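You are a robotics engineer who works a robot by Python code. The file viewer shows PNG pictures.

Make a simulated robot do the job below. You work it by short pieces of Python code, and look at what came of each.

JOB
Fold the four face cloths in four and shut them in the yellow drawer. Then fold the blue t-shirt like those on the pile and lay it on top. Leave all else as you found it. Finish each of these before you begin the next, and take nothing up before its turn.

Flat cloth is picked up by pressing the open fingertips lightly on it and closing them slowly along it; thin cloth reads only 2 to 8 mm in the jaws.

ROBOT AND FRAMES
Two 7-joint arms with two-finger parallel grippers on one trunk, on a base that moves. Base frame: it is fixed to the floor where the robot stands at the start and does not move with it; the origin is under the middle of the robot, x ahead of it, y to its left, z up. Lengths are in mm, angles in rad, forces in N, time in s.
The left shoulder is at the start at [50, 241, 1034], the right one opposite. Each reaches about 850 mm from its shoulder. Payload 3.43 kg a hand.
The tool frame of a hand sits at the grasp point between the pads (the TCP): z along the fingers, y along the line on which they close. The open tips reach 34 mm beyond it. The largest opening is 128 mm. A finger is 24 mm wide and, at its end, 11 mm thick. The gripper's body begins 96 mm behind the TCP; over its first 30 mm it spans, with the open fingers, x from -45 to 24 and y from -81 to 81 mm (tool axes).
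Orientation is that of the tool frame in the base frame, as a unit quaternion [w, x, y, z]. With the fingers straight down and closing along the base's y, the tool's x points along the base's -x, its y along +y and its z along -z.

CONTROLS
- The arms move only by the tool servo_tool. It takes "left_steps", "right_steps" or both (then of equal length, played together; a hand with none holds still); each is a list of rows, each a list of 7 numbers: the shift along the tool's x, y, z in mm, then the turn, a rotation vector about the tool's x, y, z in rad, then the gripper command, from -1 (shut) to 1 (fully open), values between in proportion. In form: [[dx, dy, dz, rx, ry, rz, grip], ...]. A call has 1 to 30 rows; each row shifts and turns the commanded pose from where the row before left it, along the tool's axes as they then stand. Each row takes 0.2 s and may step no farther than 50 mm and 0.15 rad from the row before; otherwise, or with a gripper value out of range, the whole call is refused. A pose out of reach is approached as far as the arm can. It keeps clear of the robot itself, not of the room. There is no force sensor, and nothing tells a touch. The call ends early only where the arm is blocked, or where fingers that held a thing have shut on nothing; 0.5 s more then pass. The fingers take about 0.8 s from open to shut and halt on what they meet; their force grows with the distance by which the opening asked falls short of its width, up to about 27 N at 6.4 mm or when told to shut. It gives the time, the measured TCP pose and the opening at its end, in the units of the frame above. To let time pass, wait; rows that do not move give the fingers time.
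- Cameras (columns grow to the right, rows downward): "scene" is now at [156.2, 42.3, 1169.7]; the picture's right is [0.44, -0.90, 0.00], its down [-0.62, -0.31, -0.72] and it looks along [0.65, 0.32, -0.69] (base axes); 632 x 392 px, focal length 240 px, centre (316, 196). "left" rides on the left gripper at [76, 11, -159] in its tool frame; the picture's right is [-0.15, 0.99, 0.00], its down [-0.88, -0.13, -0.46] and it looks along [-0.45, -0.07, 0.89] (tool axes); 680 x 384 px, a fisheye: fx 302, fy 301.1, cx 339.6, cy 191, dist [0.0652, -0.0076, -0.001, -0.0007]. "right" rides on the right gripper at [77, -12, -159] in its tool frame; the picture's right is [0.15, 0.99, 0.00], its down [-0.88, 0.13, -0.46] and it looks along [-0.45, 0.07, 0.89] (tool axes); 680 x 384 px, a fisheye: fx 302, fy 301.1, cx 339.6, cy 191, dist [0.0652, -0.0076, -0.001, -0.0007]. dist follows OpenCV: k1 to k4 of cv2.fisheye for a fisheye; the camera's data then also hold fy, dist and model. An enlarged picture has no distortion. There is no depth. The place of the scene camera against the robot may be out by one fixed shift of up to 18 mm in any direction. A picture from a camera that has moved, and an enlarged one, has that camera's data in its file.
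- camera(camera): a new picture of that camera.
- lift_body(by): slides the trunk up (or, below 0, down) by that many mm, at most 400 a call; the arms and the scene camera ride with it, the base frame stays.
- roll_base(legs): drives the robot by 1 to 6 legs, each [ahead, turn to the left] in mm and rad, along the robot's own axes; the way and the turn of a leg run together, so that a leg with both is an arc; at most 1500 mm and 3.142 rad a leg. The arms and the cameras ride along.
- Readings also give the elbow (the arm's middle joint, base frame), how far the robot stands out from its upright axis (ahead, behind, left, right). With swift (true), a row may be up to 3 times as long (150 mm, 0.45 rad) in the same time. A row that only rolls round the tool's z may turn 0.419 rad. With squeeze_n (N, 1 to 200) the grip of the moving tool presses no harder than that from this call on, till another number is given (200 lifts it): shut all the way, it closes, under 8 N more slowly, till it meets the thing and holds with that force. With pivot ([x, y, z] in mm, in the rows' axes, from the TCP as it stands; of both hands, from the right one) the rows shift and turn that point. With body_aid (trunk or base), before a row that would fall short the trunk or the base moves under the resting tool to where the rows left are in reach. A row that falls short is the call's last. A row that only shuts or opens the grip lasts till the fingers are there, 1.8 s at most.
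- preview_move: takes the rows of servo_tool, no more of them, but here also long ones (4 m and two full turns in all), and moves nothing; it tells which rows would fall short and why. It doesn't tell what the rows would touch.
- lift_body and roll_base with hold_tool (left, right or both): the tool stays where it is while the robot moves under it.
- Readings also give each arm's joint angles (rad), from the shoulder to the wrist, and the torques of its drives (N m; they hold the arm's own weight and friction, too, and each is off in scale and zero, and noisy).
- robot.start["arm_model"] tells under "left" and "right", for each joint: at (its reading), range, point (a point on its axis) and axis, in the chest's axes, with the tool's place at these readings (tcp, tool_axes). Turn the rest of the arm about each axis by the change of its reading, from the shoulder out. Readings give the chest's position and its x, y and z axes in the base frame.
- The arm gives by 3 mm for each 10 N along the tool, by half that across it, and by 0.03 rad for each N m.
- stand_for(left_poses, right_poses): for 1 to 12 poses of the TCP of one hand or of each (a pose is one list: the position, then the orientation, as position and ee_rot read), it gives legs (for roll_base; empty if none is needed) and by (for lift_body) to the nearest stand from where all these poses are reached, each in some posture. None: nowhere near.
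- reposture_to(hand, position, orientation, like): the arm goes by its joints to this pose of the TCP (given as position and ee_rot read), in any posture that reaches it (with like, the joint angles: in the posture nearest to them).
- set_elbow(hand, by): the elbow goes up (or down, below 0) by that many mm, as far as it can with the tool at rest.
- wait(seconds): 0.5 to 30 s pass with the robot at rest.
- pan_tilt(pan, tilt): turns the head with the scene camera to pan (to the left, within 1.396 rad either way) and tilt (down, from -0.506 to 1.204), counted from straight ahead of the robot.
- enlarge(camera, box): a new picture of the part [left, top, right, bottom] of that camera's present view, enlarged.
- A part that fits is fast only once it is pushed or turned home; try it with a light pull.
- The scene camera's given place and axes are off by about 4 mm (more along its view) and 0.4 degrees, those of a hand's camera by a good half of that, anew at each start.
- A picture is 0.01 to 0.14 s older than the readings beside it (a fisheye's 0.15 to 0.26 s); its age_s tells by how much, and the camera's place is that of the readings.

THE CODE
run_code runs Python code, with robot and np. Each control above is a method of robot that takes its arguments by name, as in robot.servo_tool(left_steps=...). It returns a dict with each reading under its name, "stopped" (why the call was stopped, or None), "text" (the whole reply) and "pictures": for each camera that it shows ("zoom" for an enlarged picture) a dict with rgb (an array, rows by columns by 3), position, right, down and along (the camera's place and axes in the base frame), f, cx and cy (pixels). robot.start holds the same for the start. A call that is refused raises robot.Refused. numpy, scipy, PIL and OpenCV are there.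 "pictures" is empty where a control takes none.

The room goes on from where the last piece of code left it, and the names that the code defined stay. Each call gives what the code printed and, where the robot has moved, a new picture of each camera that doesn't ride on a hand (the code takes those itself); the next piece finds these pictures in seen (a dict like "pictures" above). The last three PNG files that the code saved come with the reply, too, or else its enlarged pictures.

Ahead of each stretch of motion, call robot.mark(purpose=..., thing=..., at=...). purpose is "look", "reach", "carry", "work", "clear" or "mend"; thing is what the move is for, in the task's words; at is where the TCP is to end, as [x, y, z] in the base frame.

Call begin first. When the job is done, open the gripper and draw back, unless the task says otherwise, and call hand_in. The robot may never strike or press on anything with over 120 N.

Request:
begin()

```text
The code runs in /workdir/runs/start0.
t: 0.0
left_position: [424.6, 435.5, 834.0]
left_ee_rot: [0.0, -0.001, 1.0, 0.0]
left_gripper_width: 128.1
left_joint angles: [-0.623, 1.991, 0.478, 1.742, 1.881, -1.339, 0.36]
left_joint torques: [9.61, 7.82, 5.34, -2.02, 0.07, 0.03, 0.12]
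left_elbow: [143.0, 520.0, 1133.0]
right_position: [439.7, 26.0, 900.7]
right_ee_rot: [0.0, 0.001, 1.0, 0.0]
right_gripper_width: 128.1
right_joint angles: [1.819, 0.126, -1.557, 1.449, -1.332, 1.642, -1.806]
right_joint torques: [14.11, 1.05, 6.0, -1.95, -0.22, -0.24, -0.03]
right_elbow: [351.0, -260.0, 1110.0]
trunk travel left (down, up): [-205.0, 196.0]
robot x, y, heading: [3.2, -1.3, -0.001]
stands out: [480.0, 280.0, 590.0, 310.0]
chest position: [0.0, -0.0, 1033.8]
chest axes: [[1.0, 0.0, 0.0], [0.0, 1.0, 0.0], [0.0, 0.0, 1.0]]
head pan, tilt: [0.457, 0.766]
at 0 s; pictures: scene
```

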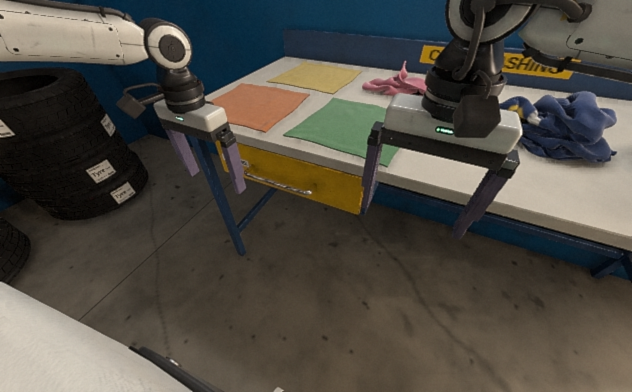

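```python
import numpy as np, json
from PIL import Image
print(robot.start.keys())
for k,v in robot.start.items():
    if k not in('pictures','text'): print(k, v)
p=robot.start['pictures']['scene']
print({k:v for k,v in p.items() if k!='rgb'})
def save(p,name,s=2):
    im=Image.fromarray(p['rgb']); im=im.resize((im.width*s,im.height*s),Image.LANCZOS); im.save(name)
save(p,'s.png')
for c in ('left','right'):
    r=robot.camera(camera=c); save(r['pictures'][c],c+'.png')
    print({k:v for k,v in r['pictures'][c].items() if k!='rgb'})
```

```text
dict_keys(['stopped', 'text', 't', 'left_position', 'left_ee_rot', 'left_gripper_width', 'left_joint angles', 'left_joint torques', 'left_elbow', 'right_position', 'right_ee_rot', 'right_gripper_width', 'right_joint angles', 'right_joint torques', 'right_elbow', 'trunk travel left (down, up)', 'robot x, y, heading', 'stands out', 'chest position', 'chest axes', 'head pan, tilt', 'pictures', 'arm_model'])
stopped None
t 0.0
left_position [424.6, 435.5, 834.0]
left_ee_rot [0.0, -0.001, 1.0, 0.0]
left_gripper_width 128.1
left_joint angles [-0.623, 1.991, 0.478, 1.742, 1.881, -1.339, 0.36]
left_joint torques [9.61, 7.82, 5.34, -2.02, 0.07, 0.03, 0.12]
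left_elbow [143.0, 520.0, 1133.0]
right_position [439.7, 26.0, 900.7]
right_ee_rot [0.0, 0.001, 1.0, 0.0]
right_gripper_width 128.1
right_joint angles [1.819, 0.126, -1.557, 1.449, -1.332, 1.642, -1.806]
right_joint torques [14.11, 1.05, 6.0, -1.95, -0.22, -0.24, -0.03]
right_elbow [351.0, -260.0, 1110.0]
trunk travel left (down, up) [-205.0, 196.0]
robot x, y, heading [3.2, -1.3, -0.001]
stands out [480.0, 280.0, 590.0, 310.0]
chest position [0.0, -0.0, 1033.8]
chest axes [[1.0, 0.0, 0.0], [0.0, 1.0, 0.0], [0.0, 0.0, 1.0]]
head pan, tilt [0.457, 0.766]
arm_model {'left': {'at': [-0.62238, 1.99194, 0.47787, 1.74184, 1.88129, -1.33832, 0.35919], 'range': [[-1.15192, 2.96706], [-0.40143, 2.56563], [-2.56563, 2.56563], [0.03491, 2.51327], [-2.86234, 2.86234], [-2.00713, 2.00713], [-3.00197, 3.00197]], 'point': [[50.0, 176.7, 0.0], [50.0, 241.1, 0.0], [72.2, 326.0, 30.9], [143.2, 520.3, 99.4], [238.7, 505.0, 83.2], [424.6, 435.5, 36.2], [424.6, 435.5, -18.8]], 'axis': [[0.0, -1.0, 0.0], [0.8125, 0.0, -0.583], [-0.2383, -0.9126, -0.3321], [-0.0988, 0.363, -0.9265], [-0.9115, 0.3406, 0.2307], [-0.35, -0.9367, 0.0001], [0.0002, 0.0, 1.0]], 'slides': [False, False, False, False, False, False, False], 'tcp': [424.6, 435.5, -199.8], 'tool_axes': [[-1.0, -0.0016, 0.0002], [-0.0016, 1.0, 0.0], [-0.0002, 0.0, -1.0]]}, 'right': {'at': [1.81811, 0.12566, -1.55683, 1.44915, -1.33256, 1.64323, -1.80624], 'range': [[-1.15192, 2.96706], [-0.40143, 2.56563], [-2.56563, 2.56563], [0.03491, 2.51327], [-2.86234, 2.86234], [-2.00713, 2.00713], [-3.00197, 3.00197]], 'point': [[50.0, -176.8, 0.0], [50.0, -241.2, 0.0], [139.5, -252.8, 22.6], [350.6, -260.2, 76.2], [391.8, -172.0, 87.9], [439.6, 25.8, 102.9], [439.6, 25.8, 47.9]], 'axis': [[0.0, -1.0, 0.0], [0.2448, 0.0, -0.9696], [0.9619, -0.1254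, 0.2429], [-0.2465, -0.0138, 0.969], [0.2341, 0.9695, 0.0733], [-0.9721, 0.2347, -0.0004], [0.0006, 0.0009, -1.0]], 'slides': [False, False, False, False, False, False, False], 'tcp': [439.7, 26.0, -133.1], 'tool_axes': [[-1.0, 0.0015, -0.0006], [0.0015, 1.0, 0.0009], [0.0006, 0.0009, -1.0]]}}
{'position': array([ 156.2,   42.3, 1169.7]), 'right': array([ 0.441 , -0.8975,  0.    ]), 'down': array([-0.6225, -0.3059, -0.7203]), 'along': array([ 0.6465,  0.3177, -0.6936]), 'f': 239.7, 'cx': 316.0, 'cy': 196.0, 'age_s': 0.041}
{'position': array([348. , 446.5, 993.2]), 'right': array([1.460e-01, 9.893e-01, 9.000e-04]), 'down': array([ 0.8801, -0.1303,  0.4565]), 'along': array([ 0.4517, -0.0659, -0.8897]), 'f': 302.0, 'cx': 339.6, 'cy': 191.0, 'fy': 301.1, 'dist': array([ 0.0652, -0.0076, -0.001 , -0.0007]), 'model': 'fisheye', 'age_s': 0.178}
{'position': array([ 362.8,   14.6, 1060.6]), 'right': array([-0.1434,  0.9896,  0.0016]), 'down': array([0.8802, 0.1268, 0.4574]), 'along': array([ 0.4525,  0.067 , -0.8892]), 'f': 302.0, 'cx': 339.6, 'cy': 191.0, 'fy': 301.1, 'dist': array([ 0.0652, -0.0076, -0.001 , -0.0007]), 'model': 'fisheye', 'age_s': 0.181}
at 0 s; pictures: s.png, left.png, right.png
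```

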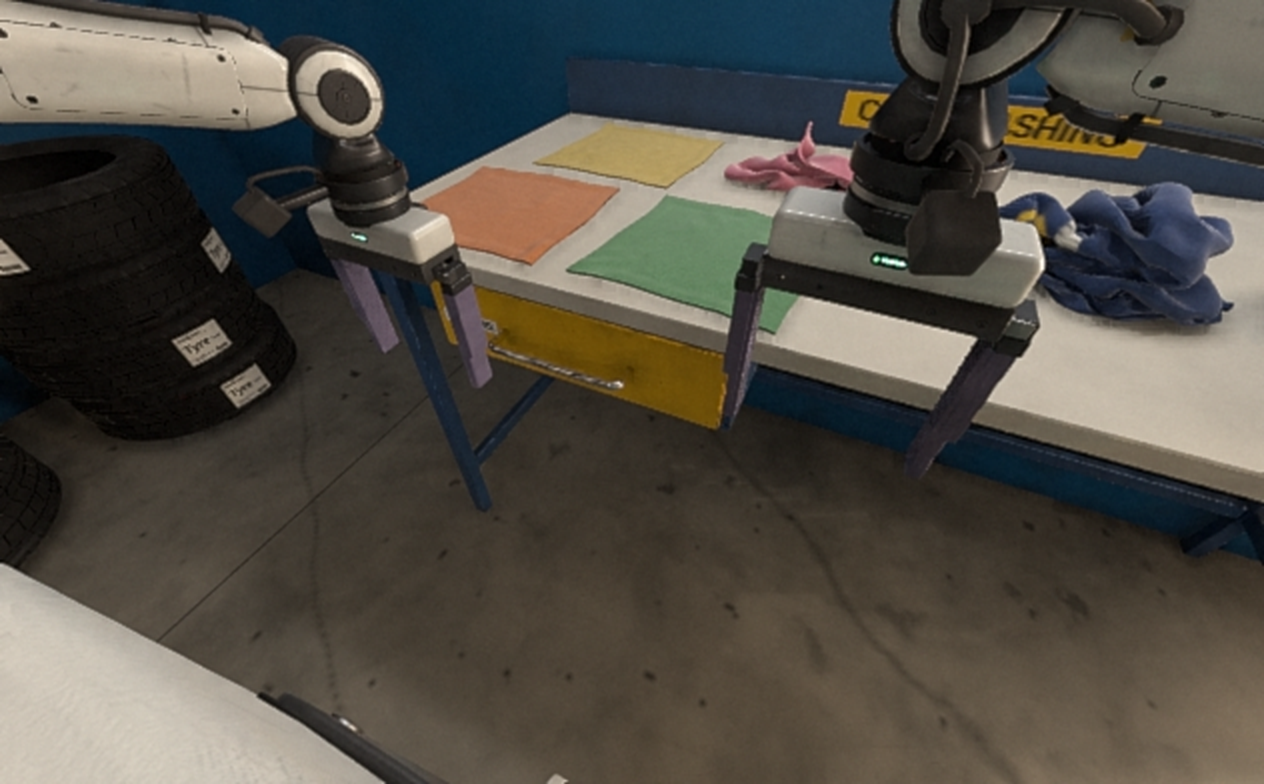

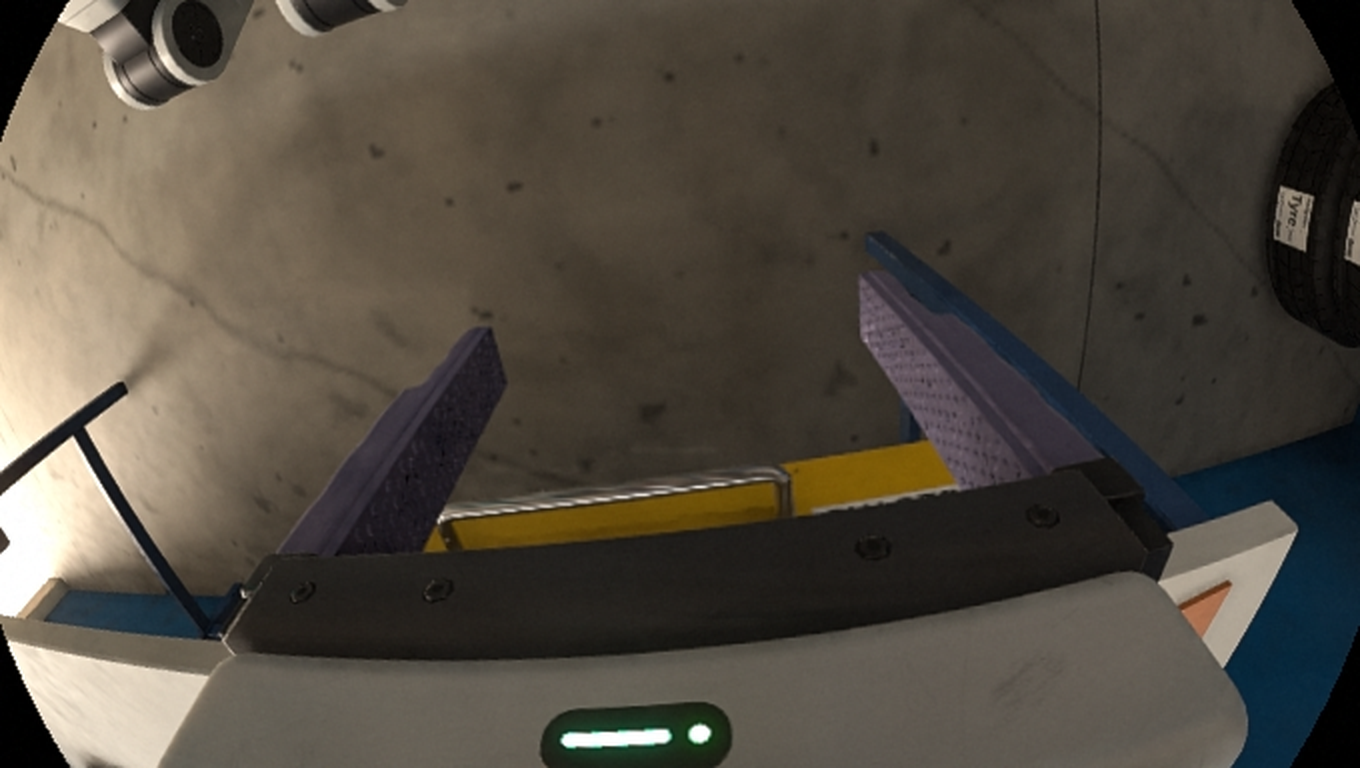

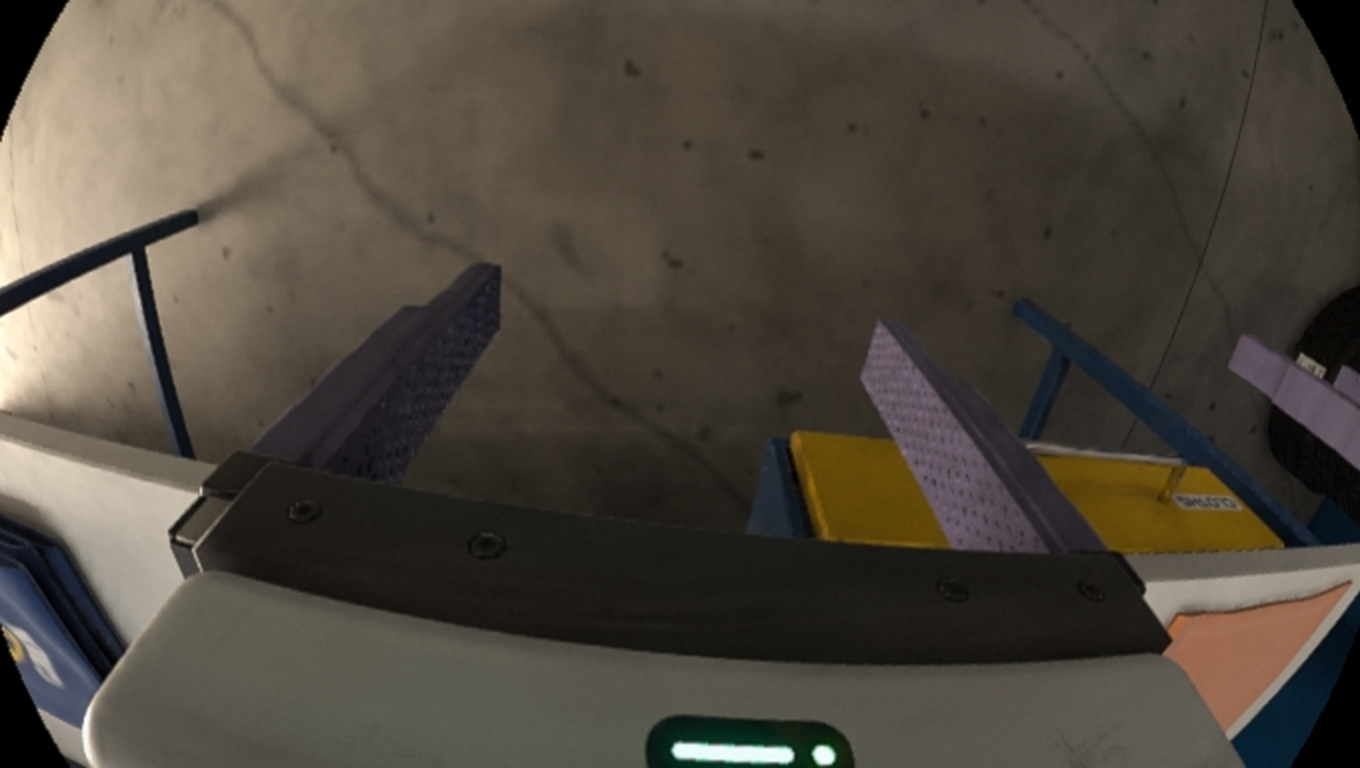

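```python
robot.mark(purpose="look", thing="the pile of t-shirts", at=[440,26,900])
P0=robot.start['pictures']['scene']
r=robot.pan_tilt(pan=-0.55,tilt=0.65)
print(r['text'])
P1=robot.camera(camera='scene')['pictures']['scene']
save(P1,'s.png')
print({k:v for k,v in P1.items() if k!='rgb'})
```

```text
t: 1.7
left_position: [424.6, 435.5, 834.0]
left_ee_rot: [0.0, -0.001, 1.0, 0.0]
left_gripper_width: 128.1
left_joint angles: [-0.623, 1.991, 0.478, 1.742, 1.881, -1.339, 0.36]
left_joint torques: [9.59, 7.76, 5.29, -1.91, 0.08, 0.05, 0.12]
left_elbow: [143.0, 520.0, 1133.0]
right_position: [439.7, 26.0, 900.7]
right_ee_rot: [0.0, 0.001, 1.0, 0.0]
right_gripper_width: 128.1
right_joint angles: [1.819, 0.126, -1.557, 1.449, -1.332, 1.644, -1.806]
right_joint torques: [14.15, 1.22, 5.98, -1.84, -0.2, -0.28, -0.02]
right_elbow: [351.0, -260.0, 1110.0]
trunk travel left (down, up): [-205.0, 196.0]
robot x, y, heading: [3.2, -1.3, -0.001]
stands out: [480.0, 280.0, 590.0, 310.0]
chest position: [0.0, -0.0, 1033.8]
chest axes: [[1.0, 0.0, 0.0], [0.0, 1.0, 0.0], [0.0, 0.0, 1.0]]
head pan, tilt: [-0.55, 0.649]
{'position': array([ 157.1,  -53.4, 1181.4]), 'right': array([-0.5222, -0.8528,  0.    ]), 'down': array([-0.5151,  0.3154, -0.797 ]), 'along': array([ 0.6797, -0.4162, -0.604 ]), 'f': 239.7, 'cx': 316.0, 'cy': 196.0, 'age_s': 0.039}
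at 2 s; pictures: scene, s.png
```

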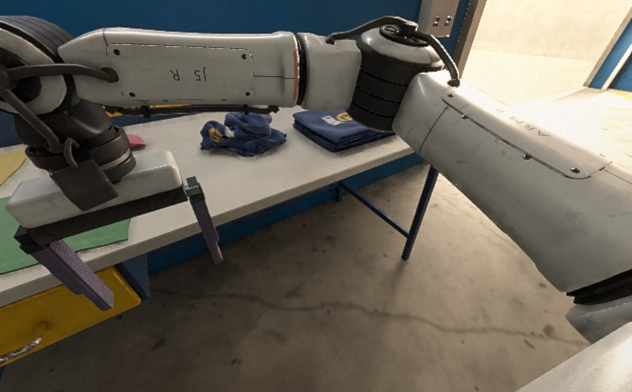

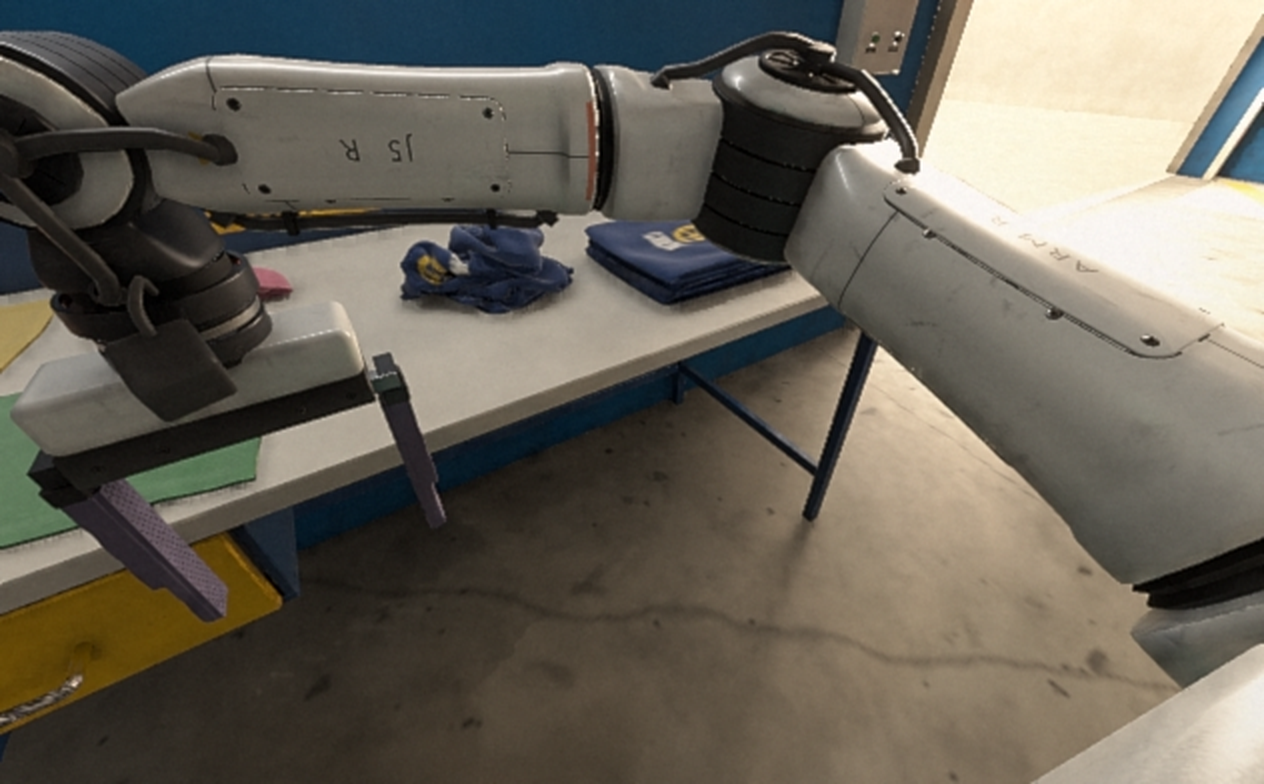

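```python
import cv2
from scipy.spatial.transform import Rotation as Rot
def ray(p,u,v):
    if p.get('model')=='fisheye':
        K=np.array([[p['f'],0,p['cx']],[0,p['fy'],p['cy']],[0,0,1.]])
        xd=(u-p['cx'])/p['f']; yd=(v-p['cy'])/p['fy']; rd=np.hypot(xd,yd)
        k=p['dist']; th=rd
        for _ in range(30):
            f=th*(1+k[0]*th**2+k[1]*th**4+k[2]*th**6+k[3]*th**8)-rd
            df=1+3*k[0]*th**2+5*k[1]*th**4+7*k[2]*th**6+9*k[3]*th**8
            th-=f/df
        c=np.array([np.sin(th)*xd/max(rd,1e-9),np.sin(th)*yd/max(rd,1e-9),np.cos(th)])
    else:
        c=np.array([(u-p['cx'])/p['f'],(v-p['cy'])/p.get('fy',p['f']),1.])
    d=c[0]*np.array(p['right'])+c[1]*np.array(p['down'])+c[2]*np.array(p['along'])
    return np.array(p['position'],float),d/np.linalg.norm(d)
def proj(p,X):
    X=np.atleast_2d(np.array(X,float))-np.array(p['position'])
    x=X@np.array(p['right']);y=X@np.array(p['down']);z=X@np.array(p['along'])
    if p.get('model')=='fisheye':
        r=np.hypot(x,y);th=np.arctan2(r,z);k=p['dist']
        rd=th*(1+k[0]*th**2+k[1]*th**4+k[2]*th**6+k[3]*th**8)
        s=rd/np.maximum(r,1e-9)
        return np.stack([p['cx']+p['f']*x*s,p['cy']+p['fy']*y*s],-1)
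    z=np.where(z>1,z,1e-3)
    return np.stack([p['cx']+p['f']*x/z,p['cy']+p.get('fy',p['f'])*y/z],-1)
def onz(p,u,v,z):
    o,d=ray(p,u,v); return o+d*(z-o[2])/d[2]
def tri(*obs):
    A=np.zeros((3,3));b=np.zeros(3);rs=[]
    for p,u,v in obs:
        o,d=ray(p,u,v);M=np.eye(3)-np.outer(d,d);A+=M;b+=M@o;rs.append((o,M))
    X=np.linalg.solve(A,b)
    return X.round(1),[round(float(np.linalg.norm(M@(X-o))),1) for o,M in rs]
L0=robot.camera(camera='left')['pictures']['left'];R0=robot.camera(camera='right')['pictures']['right']
print('green nr',tri((P0,386,166.5),(P1,127.5,241)))
print('orange nl',tri((L0,615,291),(R0,675,291)))
print('drawer br',tri((P0,360,214),(P1,141,303),(R0,397,217)))
print('handle left',tri((P0,247,174),(L0,391,236),(R0,592,231)))
print('leg foot', tri((P0,242,254),(L0,437,118),(R0,509,152)))
for z in (740,760,780,800):
    print(z,[onz(P0,u/2,v/2,z).round() for u,v in [(567,270),(667,195),(772,333),(530,264),(620,188),(482,167),(535,163),(610,124),(724,142),(667,187),(570,114)]])
```

```text
green nr (array([618.8,  92.4, 836.2]), [4.1, 4.1])
orange nl (array([604.6, 720.6, 827.9]), [3.3, 3.3])
drawer br (array([569.1, 121.4, 711.2]), [3.3, 5.2, 3.5])
handle left (array([550.4, 470.3, 729.3]), [10.8, 6.2, 5.1])
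leg foot (array([624. , 734.2,  20.9]), [8.6, 7.9, 1.0])
740 [array([784., 478., 740.]), array([1166.,  451.,  740.]), array([761., 109., 740.]), array([772., 548., 740.]), array([1156.,  564.,  740.]), array([1124.,  939.,  740.]), array([1207.,  836.,  740.]), array([1595.,  825.,  740.]), array([1583.,  454.,  740.]), array([1209.,  469.,  740.]), array([1636.,  994.,  740.])]
760 [array([754., 458., 760.]), array([1119.,  432.,  760.]), array([733., 105., 760.]), array([744., 525., 760.]), array([1109.,  540.,  760.]), array([1079.,  897.,  760.]), array([1158.,  799.,  760.]), array([1528.,  789.,  760.]), array([1517.,  435.,  760.]), array([1160.,  449.,  760.]), array([1568.,  950.,  760.])]
780 [array([725., 437., 780.]), array([1072.,  413.,  780.]), array([705., 102., 780.]), array([715., 501., 780.]), array([1063.,  516.,  780.]), array([1034.,  856.,  780.]), array([1109.,  762.,  780.]), array([1461.,  752.,  780.]), array([1450.,  416.,  780.]), array([1111.,  429.,  780.]), array([1499.,  906.,  780.])]
800 [array([696., 417., 800.]), array([1025.,  394.,  800.]), array([677.,  99., 800.]), array([686., 478., 800.]), array([1016.,  492.,  800.]), array([989., 814., 800.]), array([1060.,  725.,  800.]), array([1394.,  716.,  800.]), array([1384.,  397.,  800.]), array([1062.,  410.,  800.]), array([1430.,  861.,  800.])]
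at 2 s; pictures: none, as the robot has not moved
```

```python
from PIL import ImageDraw
def topview(p,z,x0,x1,y0,y1,s=1.0,grid=50,name=None,marks=None):
    # image up = +x, left = +y
    W=int((y1-y0)*s);H=int((x1-x0)*s)
    ys=y1-(np.arange(W)+.5)/s; xs=x1-(np.arange(H)+.5)/s
    YY,XX=np.meshgrid(ys,xs)
    uv=proj(p,np.stack([XX.ravel(),YY.ravel(),np.full(XX.size,z)],-1)).astype(np.float32)
    im=cv2.remap(p['rgb'],uv[:,0].reshape(H,W),uv[:,1].reshape(H,W),cv2.INTER_CUBIC)
    im=Image.fromarray(im)
    if grid:
        d=ImageDraw.Draw(im,'RGBA')
        for x in np.arange(np.ceil(x0/grid)*grid,x1,grid):
            v=(x1-x)*s; d.line([(0,v),(W,v)],fill=(0,255,255,60 if x%100 else 110)); d.text((2,v-11),str(int(x)),fill=(255,255,0,255))
        for y in np.arange(np.ceil(y0/grid)*grid,y1,grid):
            u=(y1-y)*s; d.line([(u,0),(u,H)],fill=(0,255,255,60 if y%100 else 110)); d.text((u+2,2),str(int(y)),fill=(255,255,0,255))
    if marks is not None:
        d=ImageDraw.Draw(im,'RGBA')
        for m in marks:
            u=(y1-m[1])*s;v=(x1-m[0])*s; d.ellipse([u-3,v-3,u+3,v+3],outline=(255,0,0,255))
    if name: im.save(name)
    return im
topview(P0,830,450,1400,-500,900,0.9,name='a.png')
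topview(P1,830,450,1400,-1100,300,0.9,name='b.png')
```

```text
at 2 s; pictures: a.png, b.png
```

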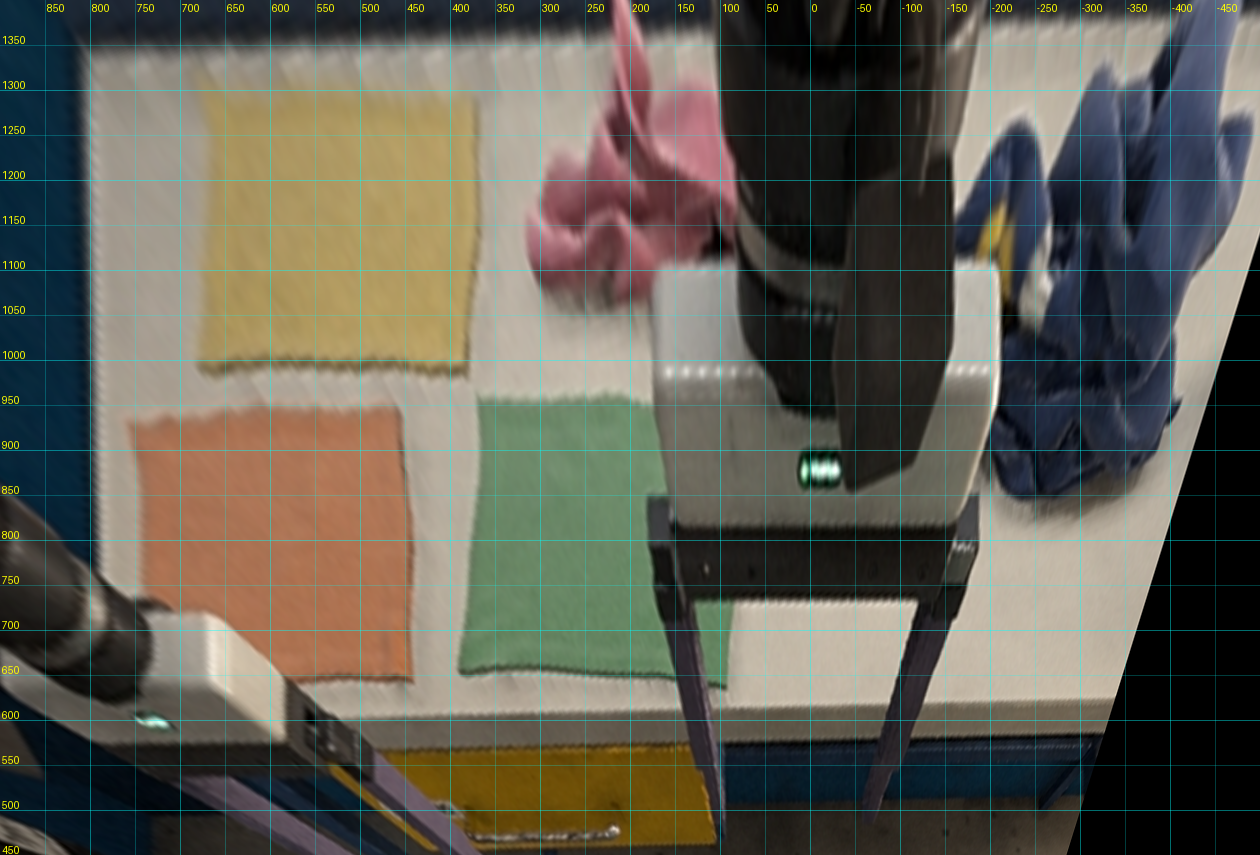

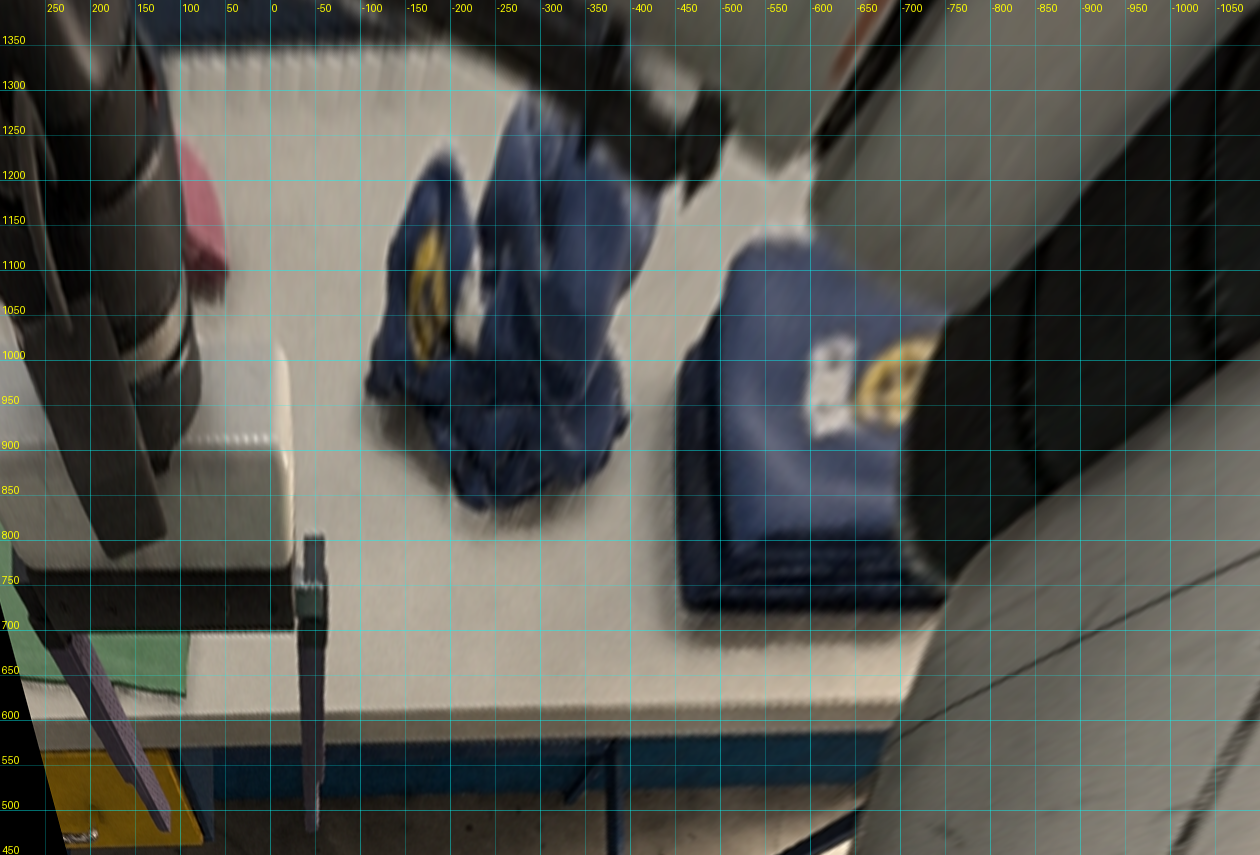

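```python
Z1=robot.enlarge(camera='scene',box=[180,95,420,175])['pictures']['zoom']; print(Z1['rgb'].shape,{k:v for k,v in Z1.items() if k!='rgb'})
save(Z1,'a.png',1)
robot.mark(purpose="look", thing="yellow drawer", at=[440,26,900])
r=robot.pan_tilt(pan=0.6,tilt=1.1)
P2=robot.camera(camera='scene')['pictures']['scene']
save(P2,'s.png')
print(onz(L0,75,50,50),onz(L0,165,15,50))
```

```text
(392, 632, 3) {'position': array([ 157.1,  -53.4, 1181.4]), 'right': array([-0.5222, -0.8528,  0.    ]), 'down': array([-0.5151,  0.3154, -0.797 ]), 'along': array([ 0.6797, -0.4162, -0.604 ]), 'f': 631.2, 'cx': 358.1, 'cy': 356.6, 'age_s': 0.039}
[ 109.34674468 -496.82168427   50.        ] [126.15792227 -77.50783641  50.        ]
at 3 s; pictures: scene, a.png, s.png
```

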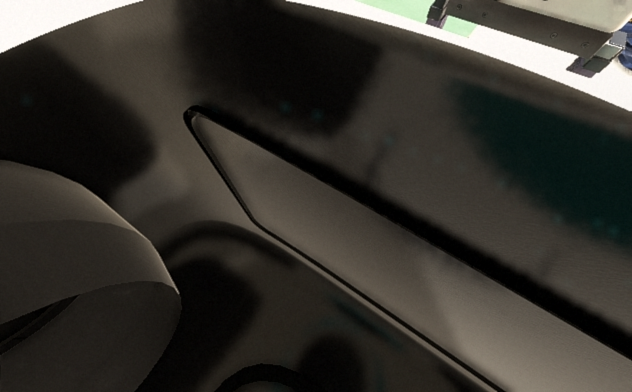

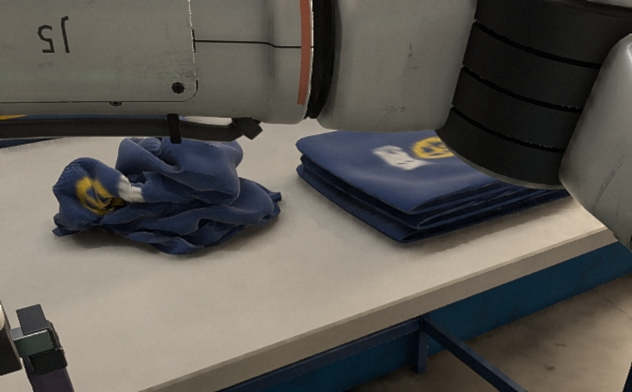

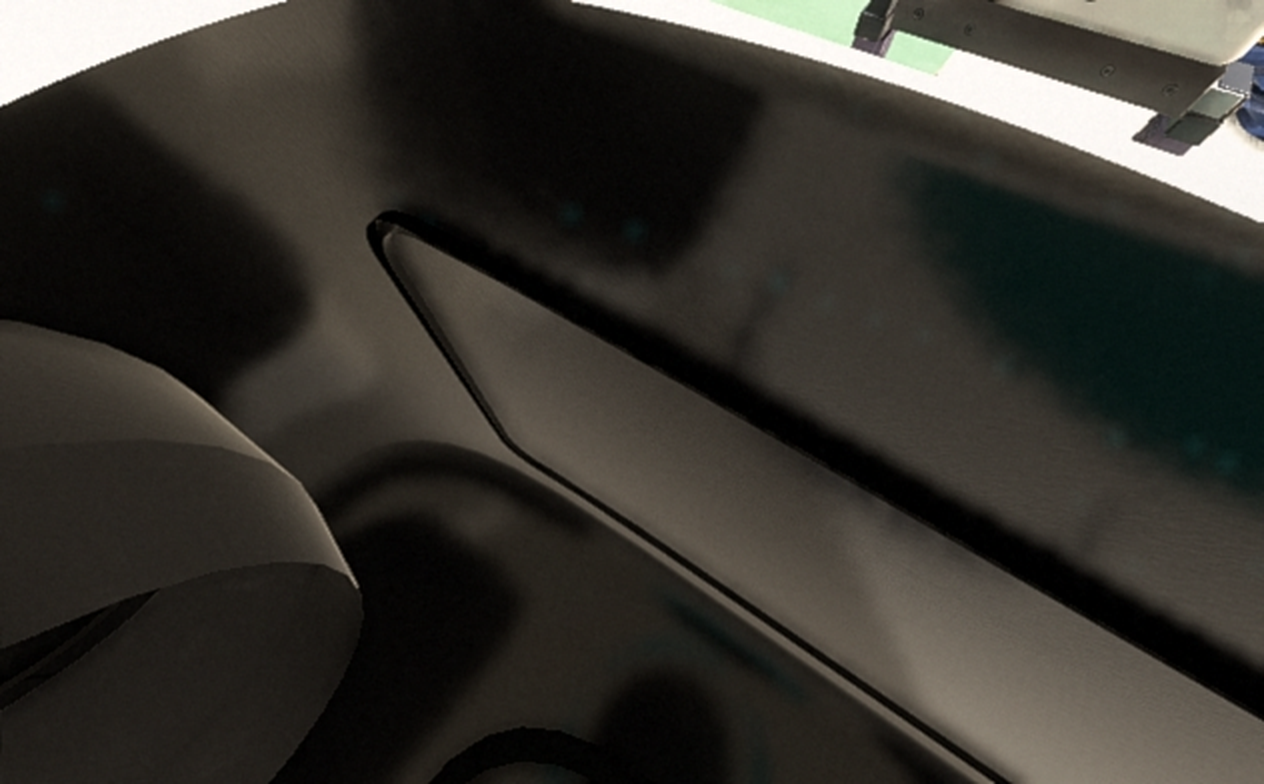

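```python
print(P2['position'])
r=robot.pan_tilt(pan=0.6,tilt=0.7); last=r
P3=robot.camera(camera='scene')['pictures']['scene']
AM=robot.start['arm_model']
def fk(hand,q,full=False):
    m=AM[hand];R=np.eye(3);t=np.zeros(3);pts=[];axs=[]
    for i in range(7):
        a=np.array(m['axis'][i]);a=a/np.linalg.norm(a);p=np.array(m['point'][i])
        pts.append(R@p+t);axs.append(R@a)
        Ri=Rot.from_rotvec(a*(q[i]-m['at'][i])).as_matrix()
        t=R@(p-Ri@p)+t;R=R@Ri
    T=R@np.array(m['tcp'])+t;RT=R@np.array(m['tool_axes']).T
    return (T,RT,np.array(pts),np.array(axs)) if full else (T,RT)
def ik(hand,P,R,q0,it=80):
    q=np.array(q0,float);rg=np.array(AM[hand]['range'])
    for _ in range(it):
        T,RT,pts,axs=fk(hand,q,True)
        e=np.r_[(P-T)/300,Rot.from_matrix(R@RT.T).as_rotvec()]
        if np.linalg.norm(e)<1e-3:break
        J=np.vstack([np.cross(axs,T-pts).T/300,axs.T])
        dq=J.T@np.linalg.solve(J@J.T+0.003*np.eye(6),e)
        dq*=min(1,0.3/np.abs(dq).max())
        q=np.clip(q+dq,rg[:,0]+.02,rg[:,1]-.02)
    return q,np.linalg.norm(e[:3])*300,np.linalg.norm(e[3:])
for h in('left','right'):
    T,RT,pts,axs=fk(h,AM[h]['at'],True)
    print(h,np.linalg.norm(pts[3]-pts[1]),np.linalg.norm(pts[5]-pts[3]),np.linalg.norm(T-pts[5]))
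    best=0
    for j4 in np.linspace(0.04,2.5,30):
        q=np.array(AM[h]['at']);q[3]=j4;pts=fk(h,q,True)[2];d=np.linalg.norm(pts[5]-pts[1])
        if j4 in(0.04,2.5) or d>best: best=max(best,d);print(round(j4,2),d.round())
topview(P3,0,-300,1500,-200,2000,0.5,grid=100,name='a.png')
save(P3,'s.png')
print(robot.preview_move.__doc__)
```

```text
[ 129.5   40.6 1141.6]
left 310.675457672472 300.6180965943335 236.0
0.04 611.0
0.12 611.0
2.5 231.0
right 310.6892338012375 300.7156297900061 236.00010593217962
0.04 611.0
0.12 611.0
2.5 231.0
None
at 5 s; pictures: scene, a.png, s.png
```

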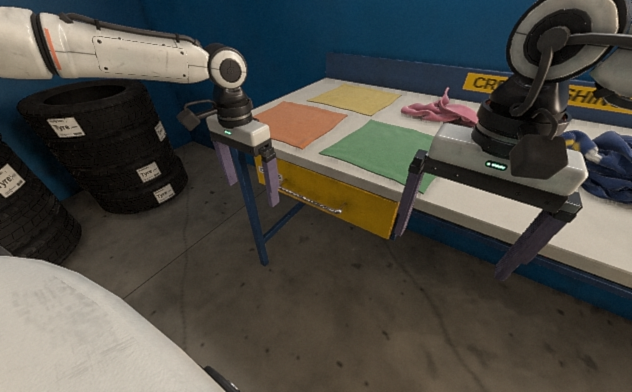

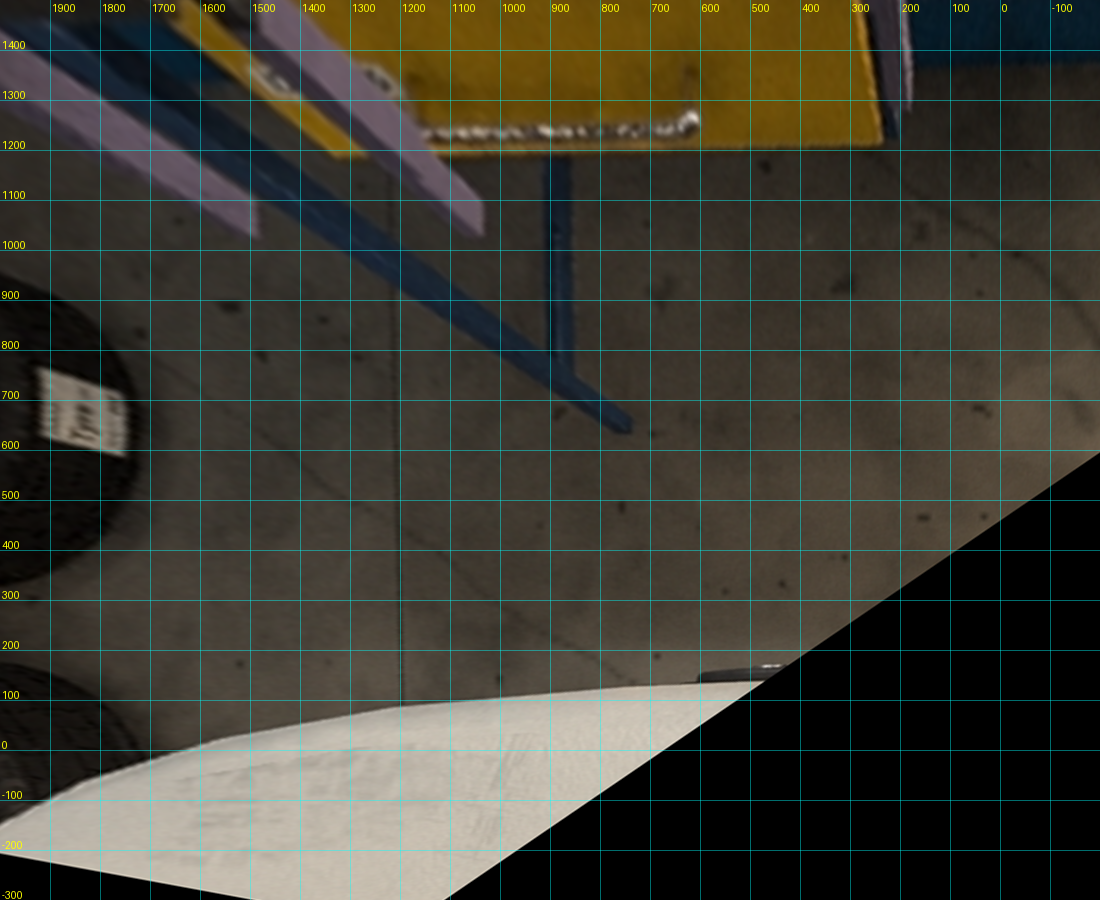

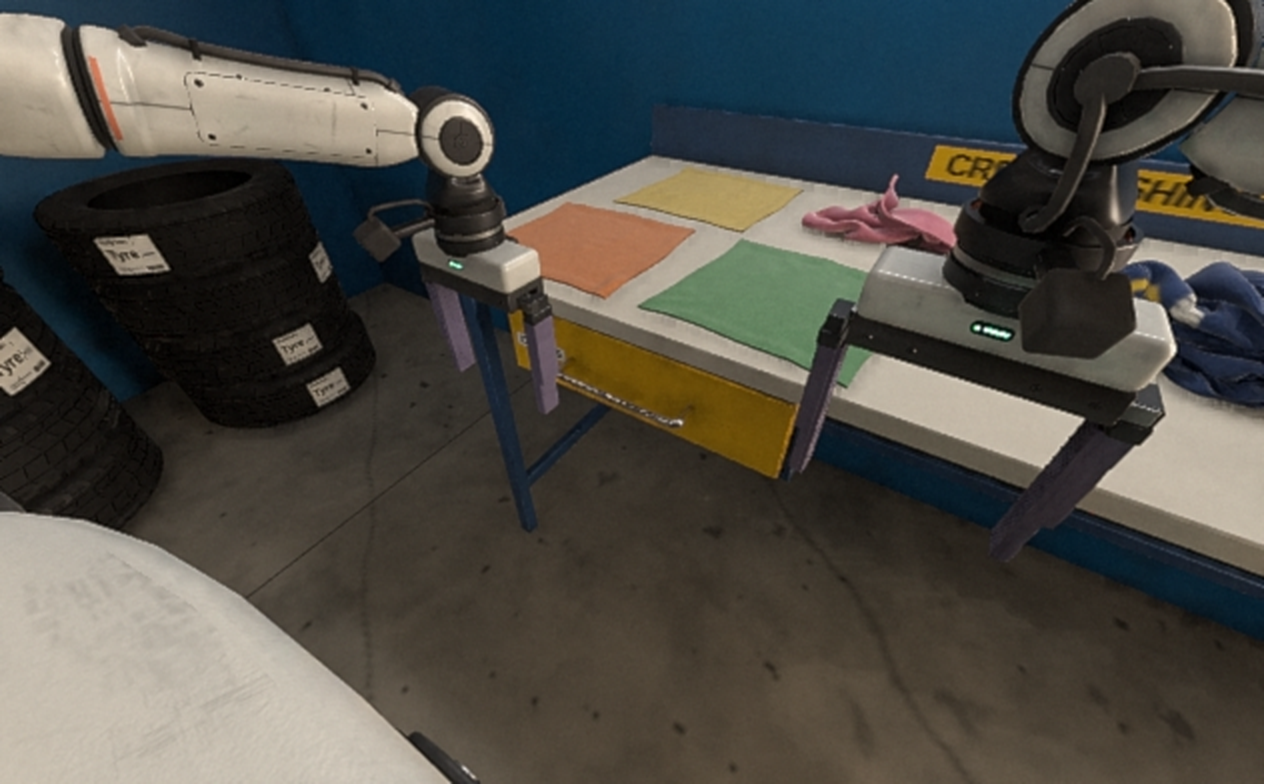

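```python
def zoom(cam,box):
    return robot.enlarge(camera=cam,box=[int(b) for b in box])['pictures']['zoom']
Za=zoom('scene',[240,140,420,250]);save(Za,'a.png',2)
Zb=zoom('scene',[380,70,500,140]);save(Zb,'b.png',2)
Zc=zoom('scene',[250,70,450,194]);save(Zc,'c.png',2)
```

```text
at 5 s; pictures: a.png, b.png, c.png
```

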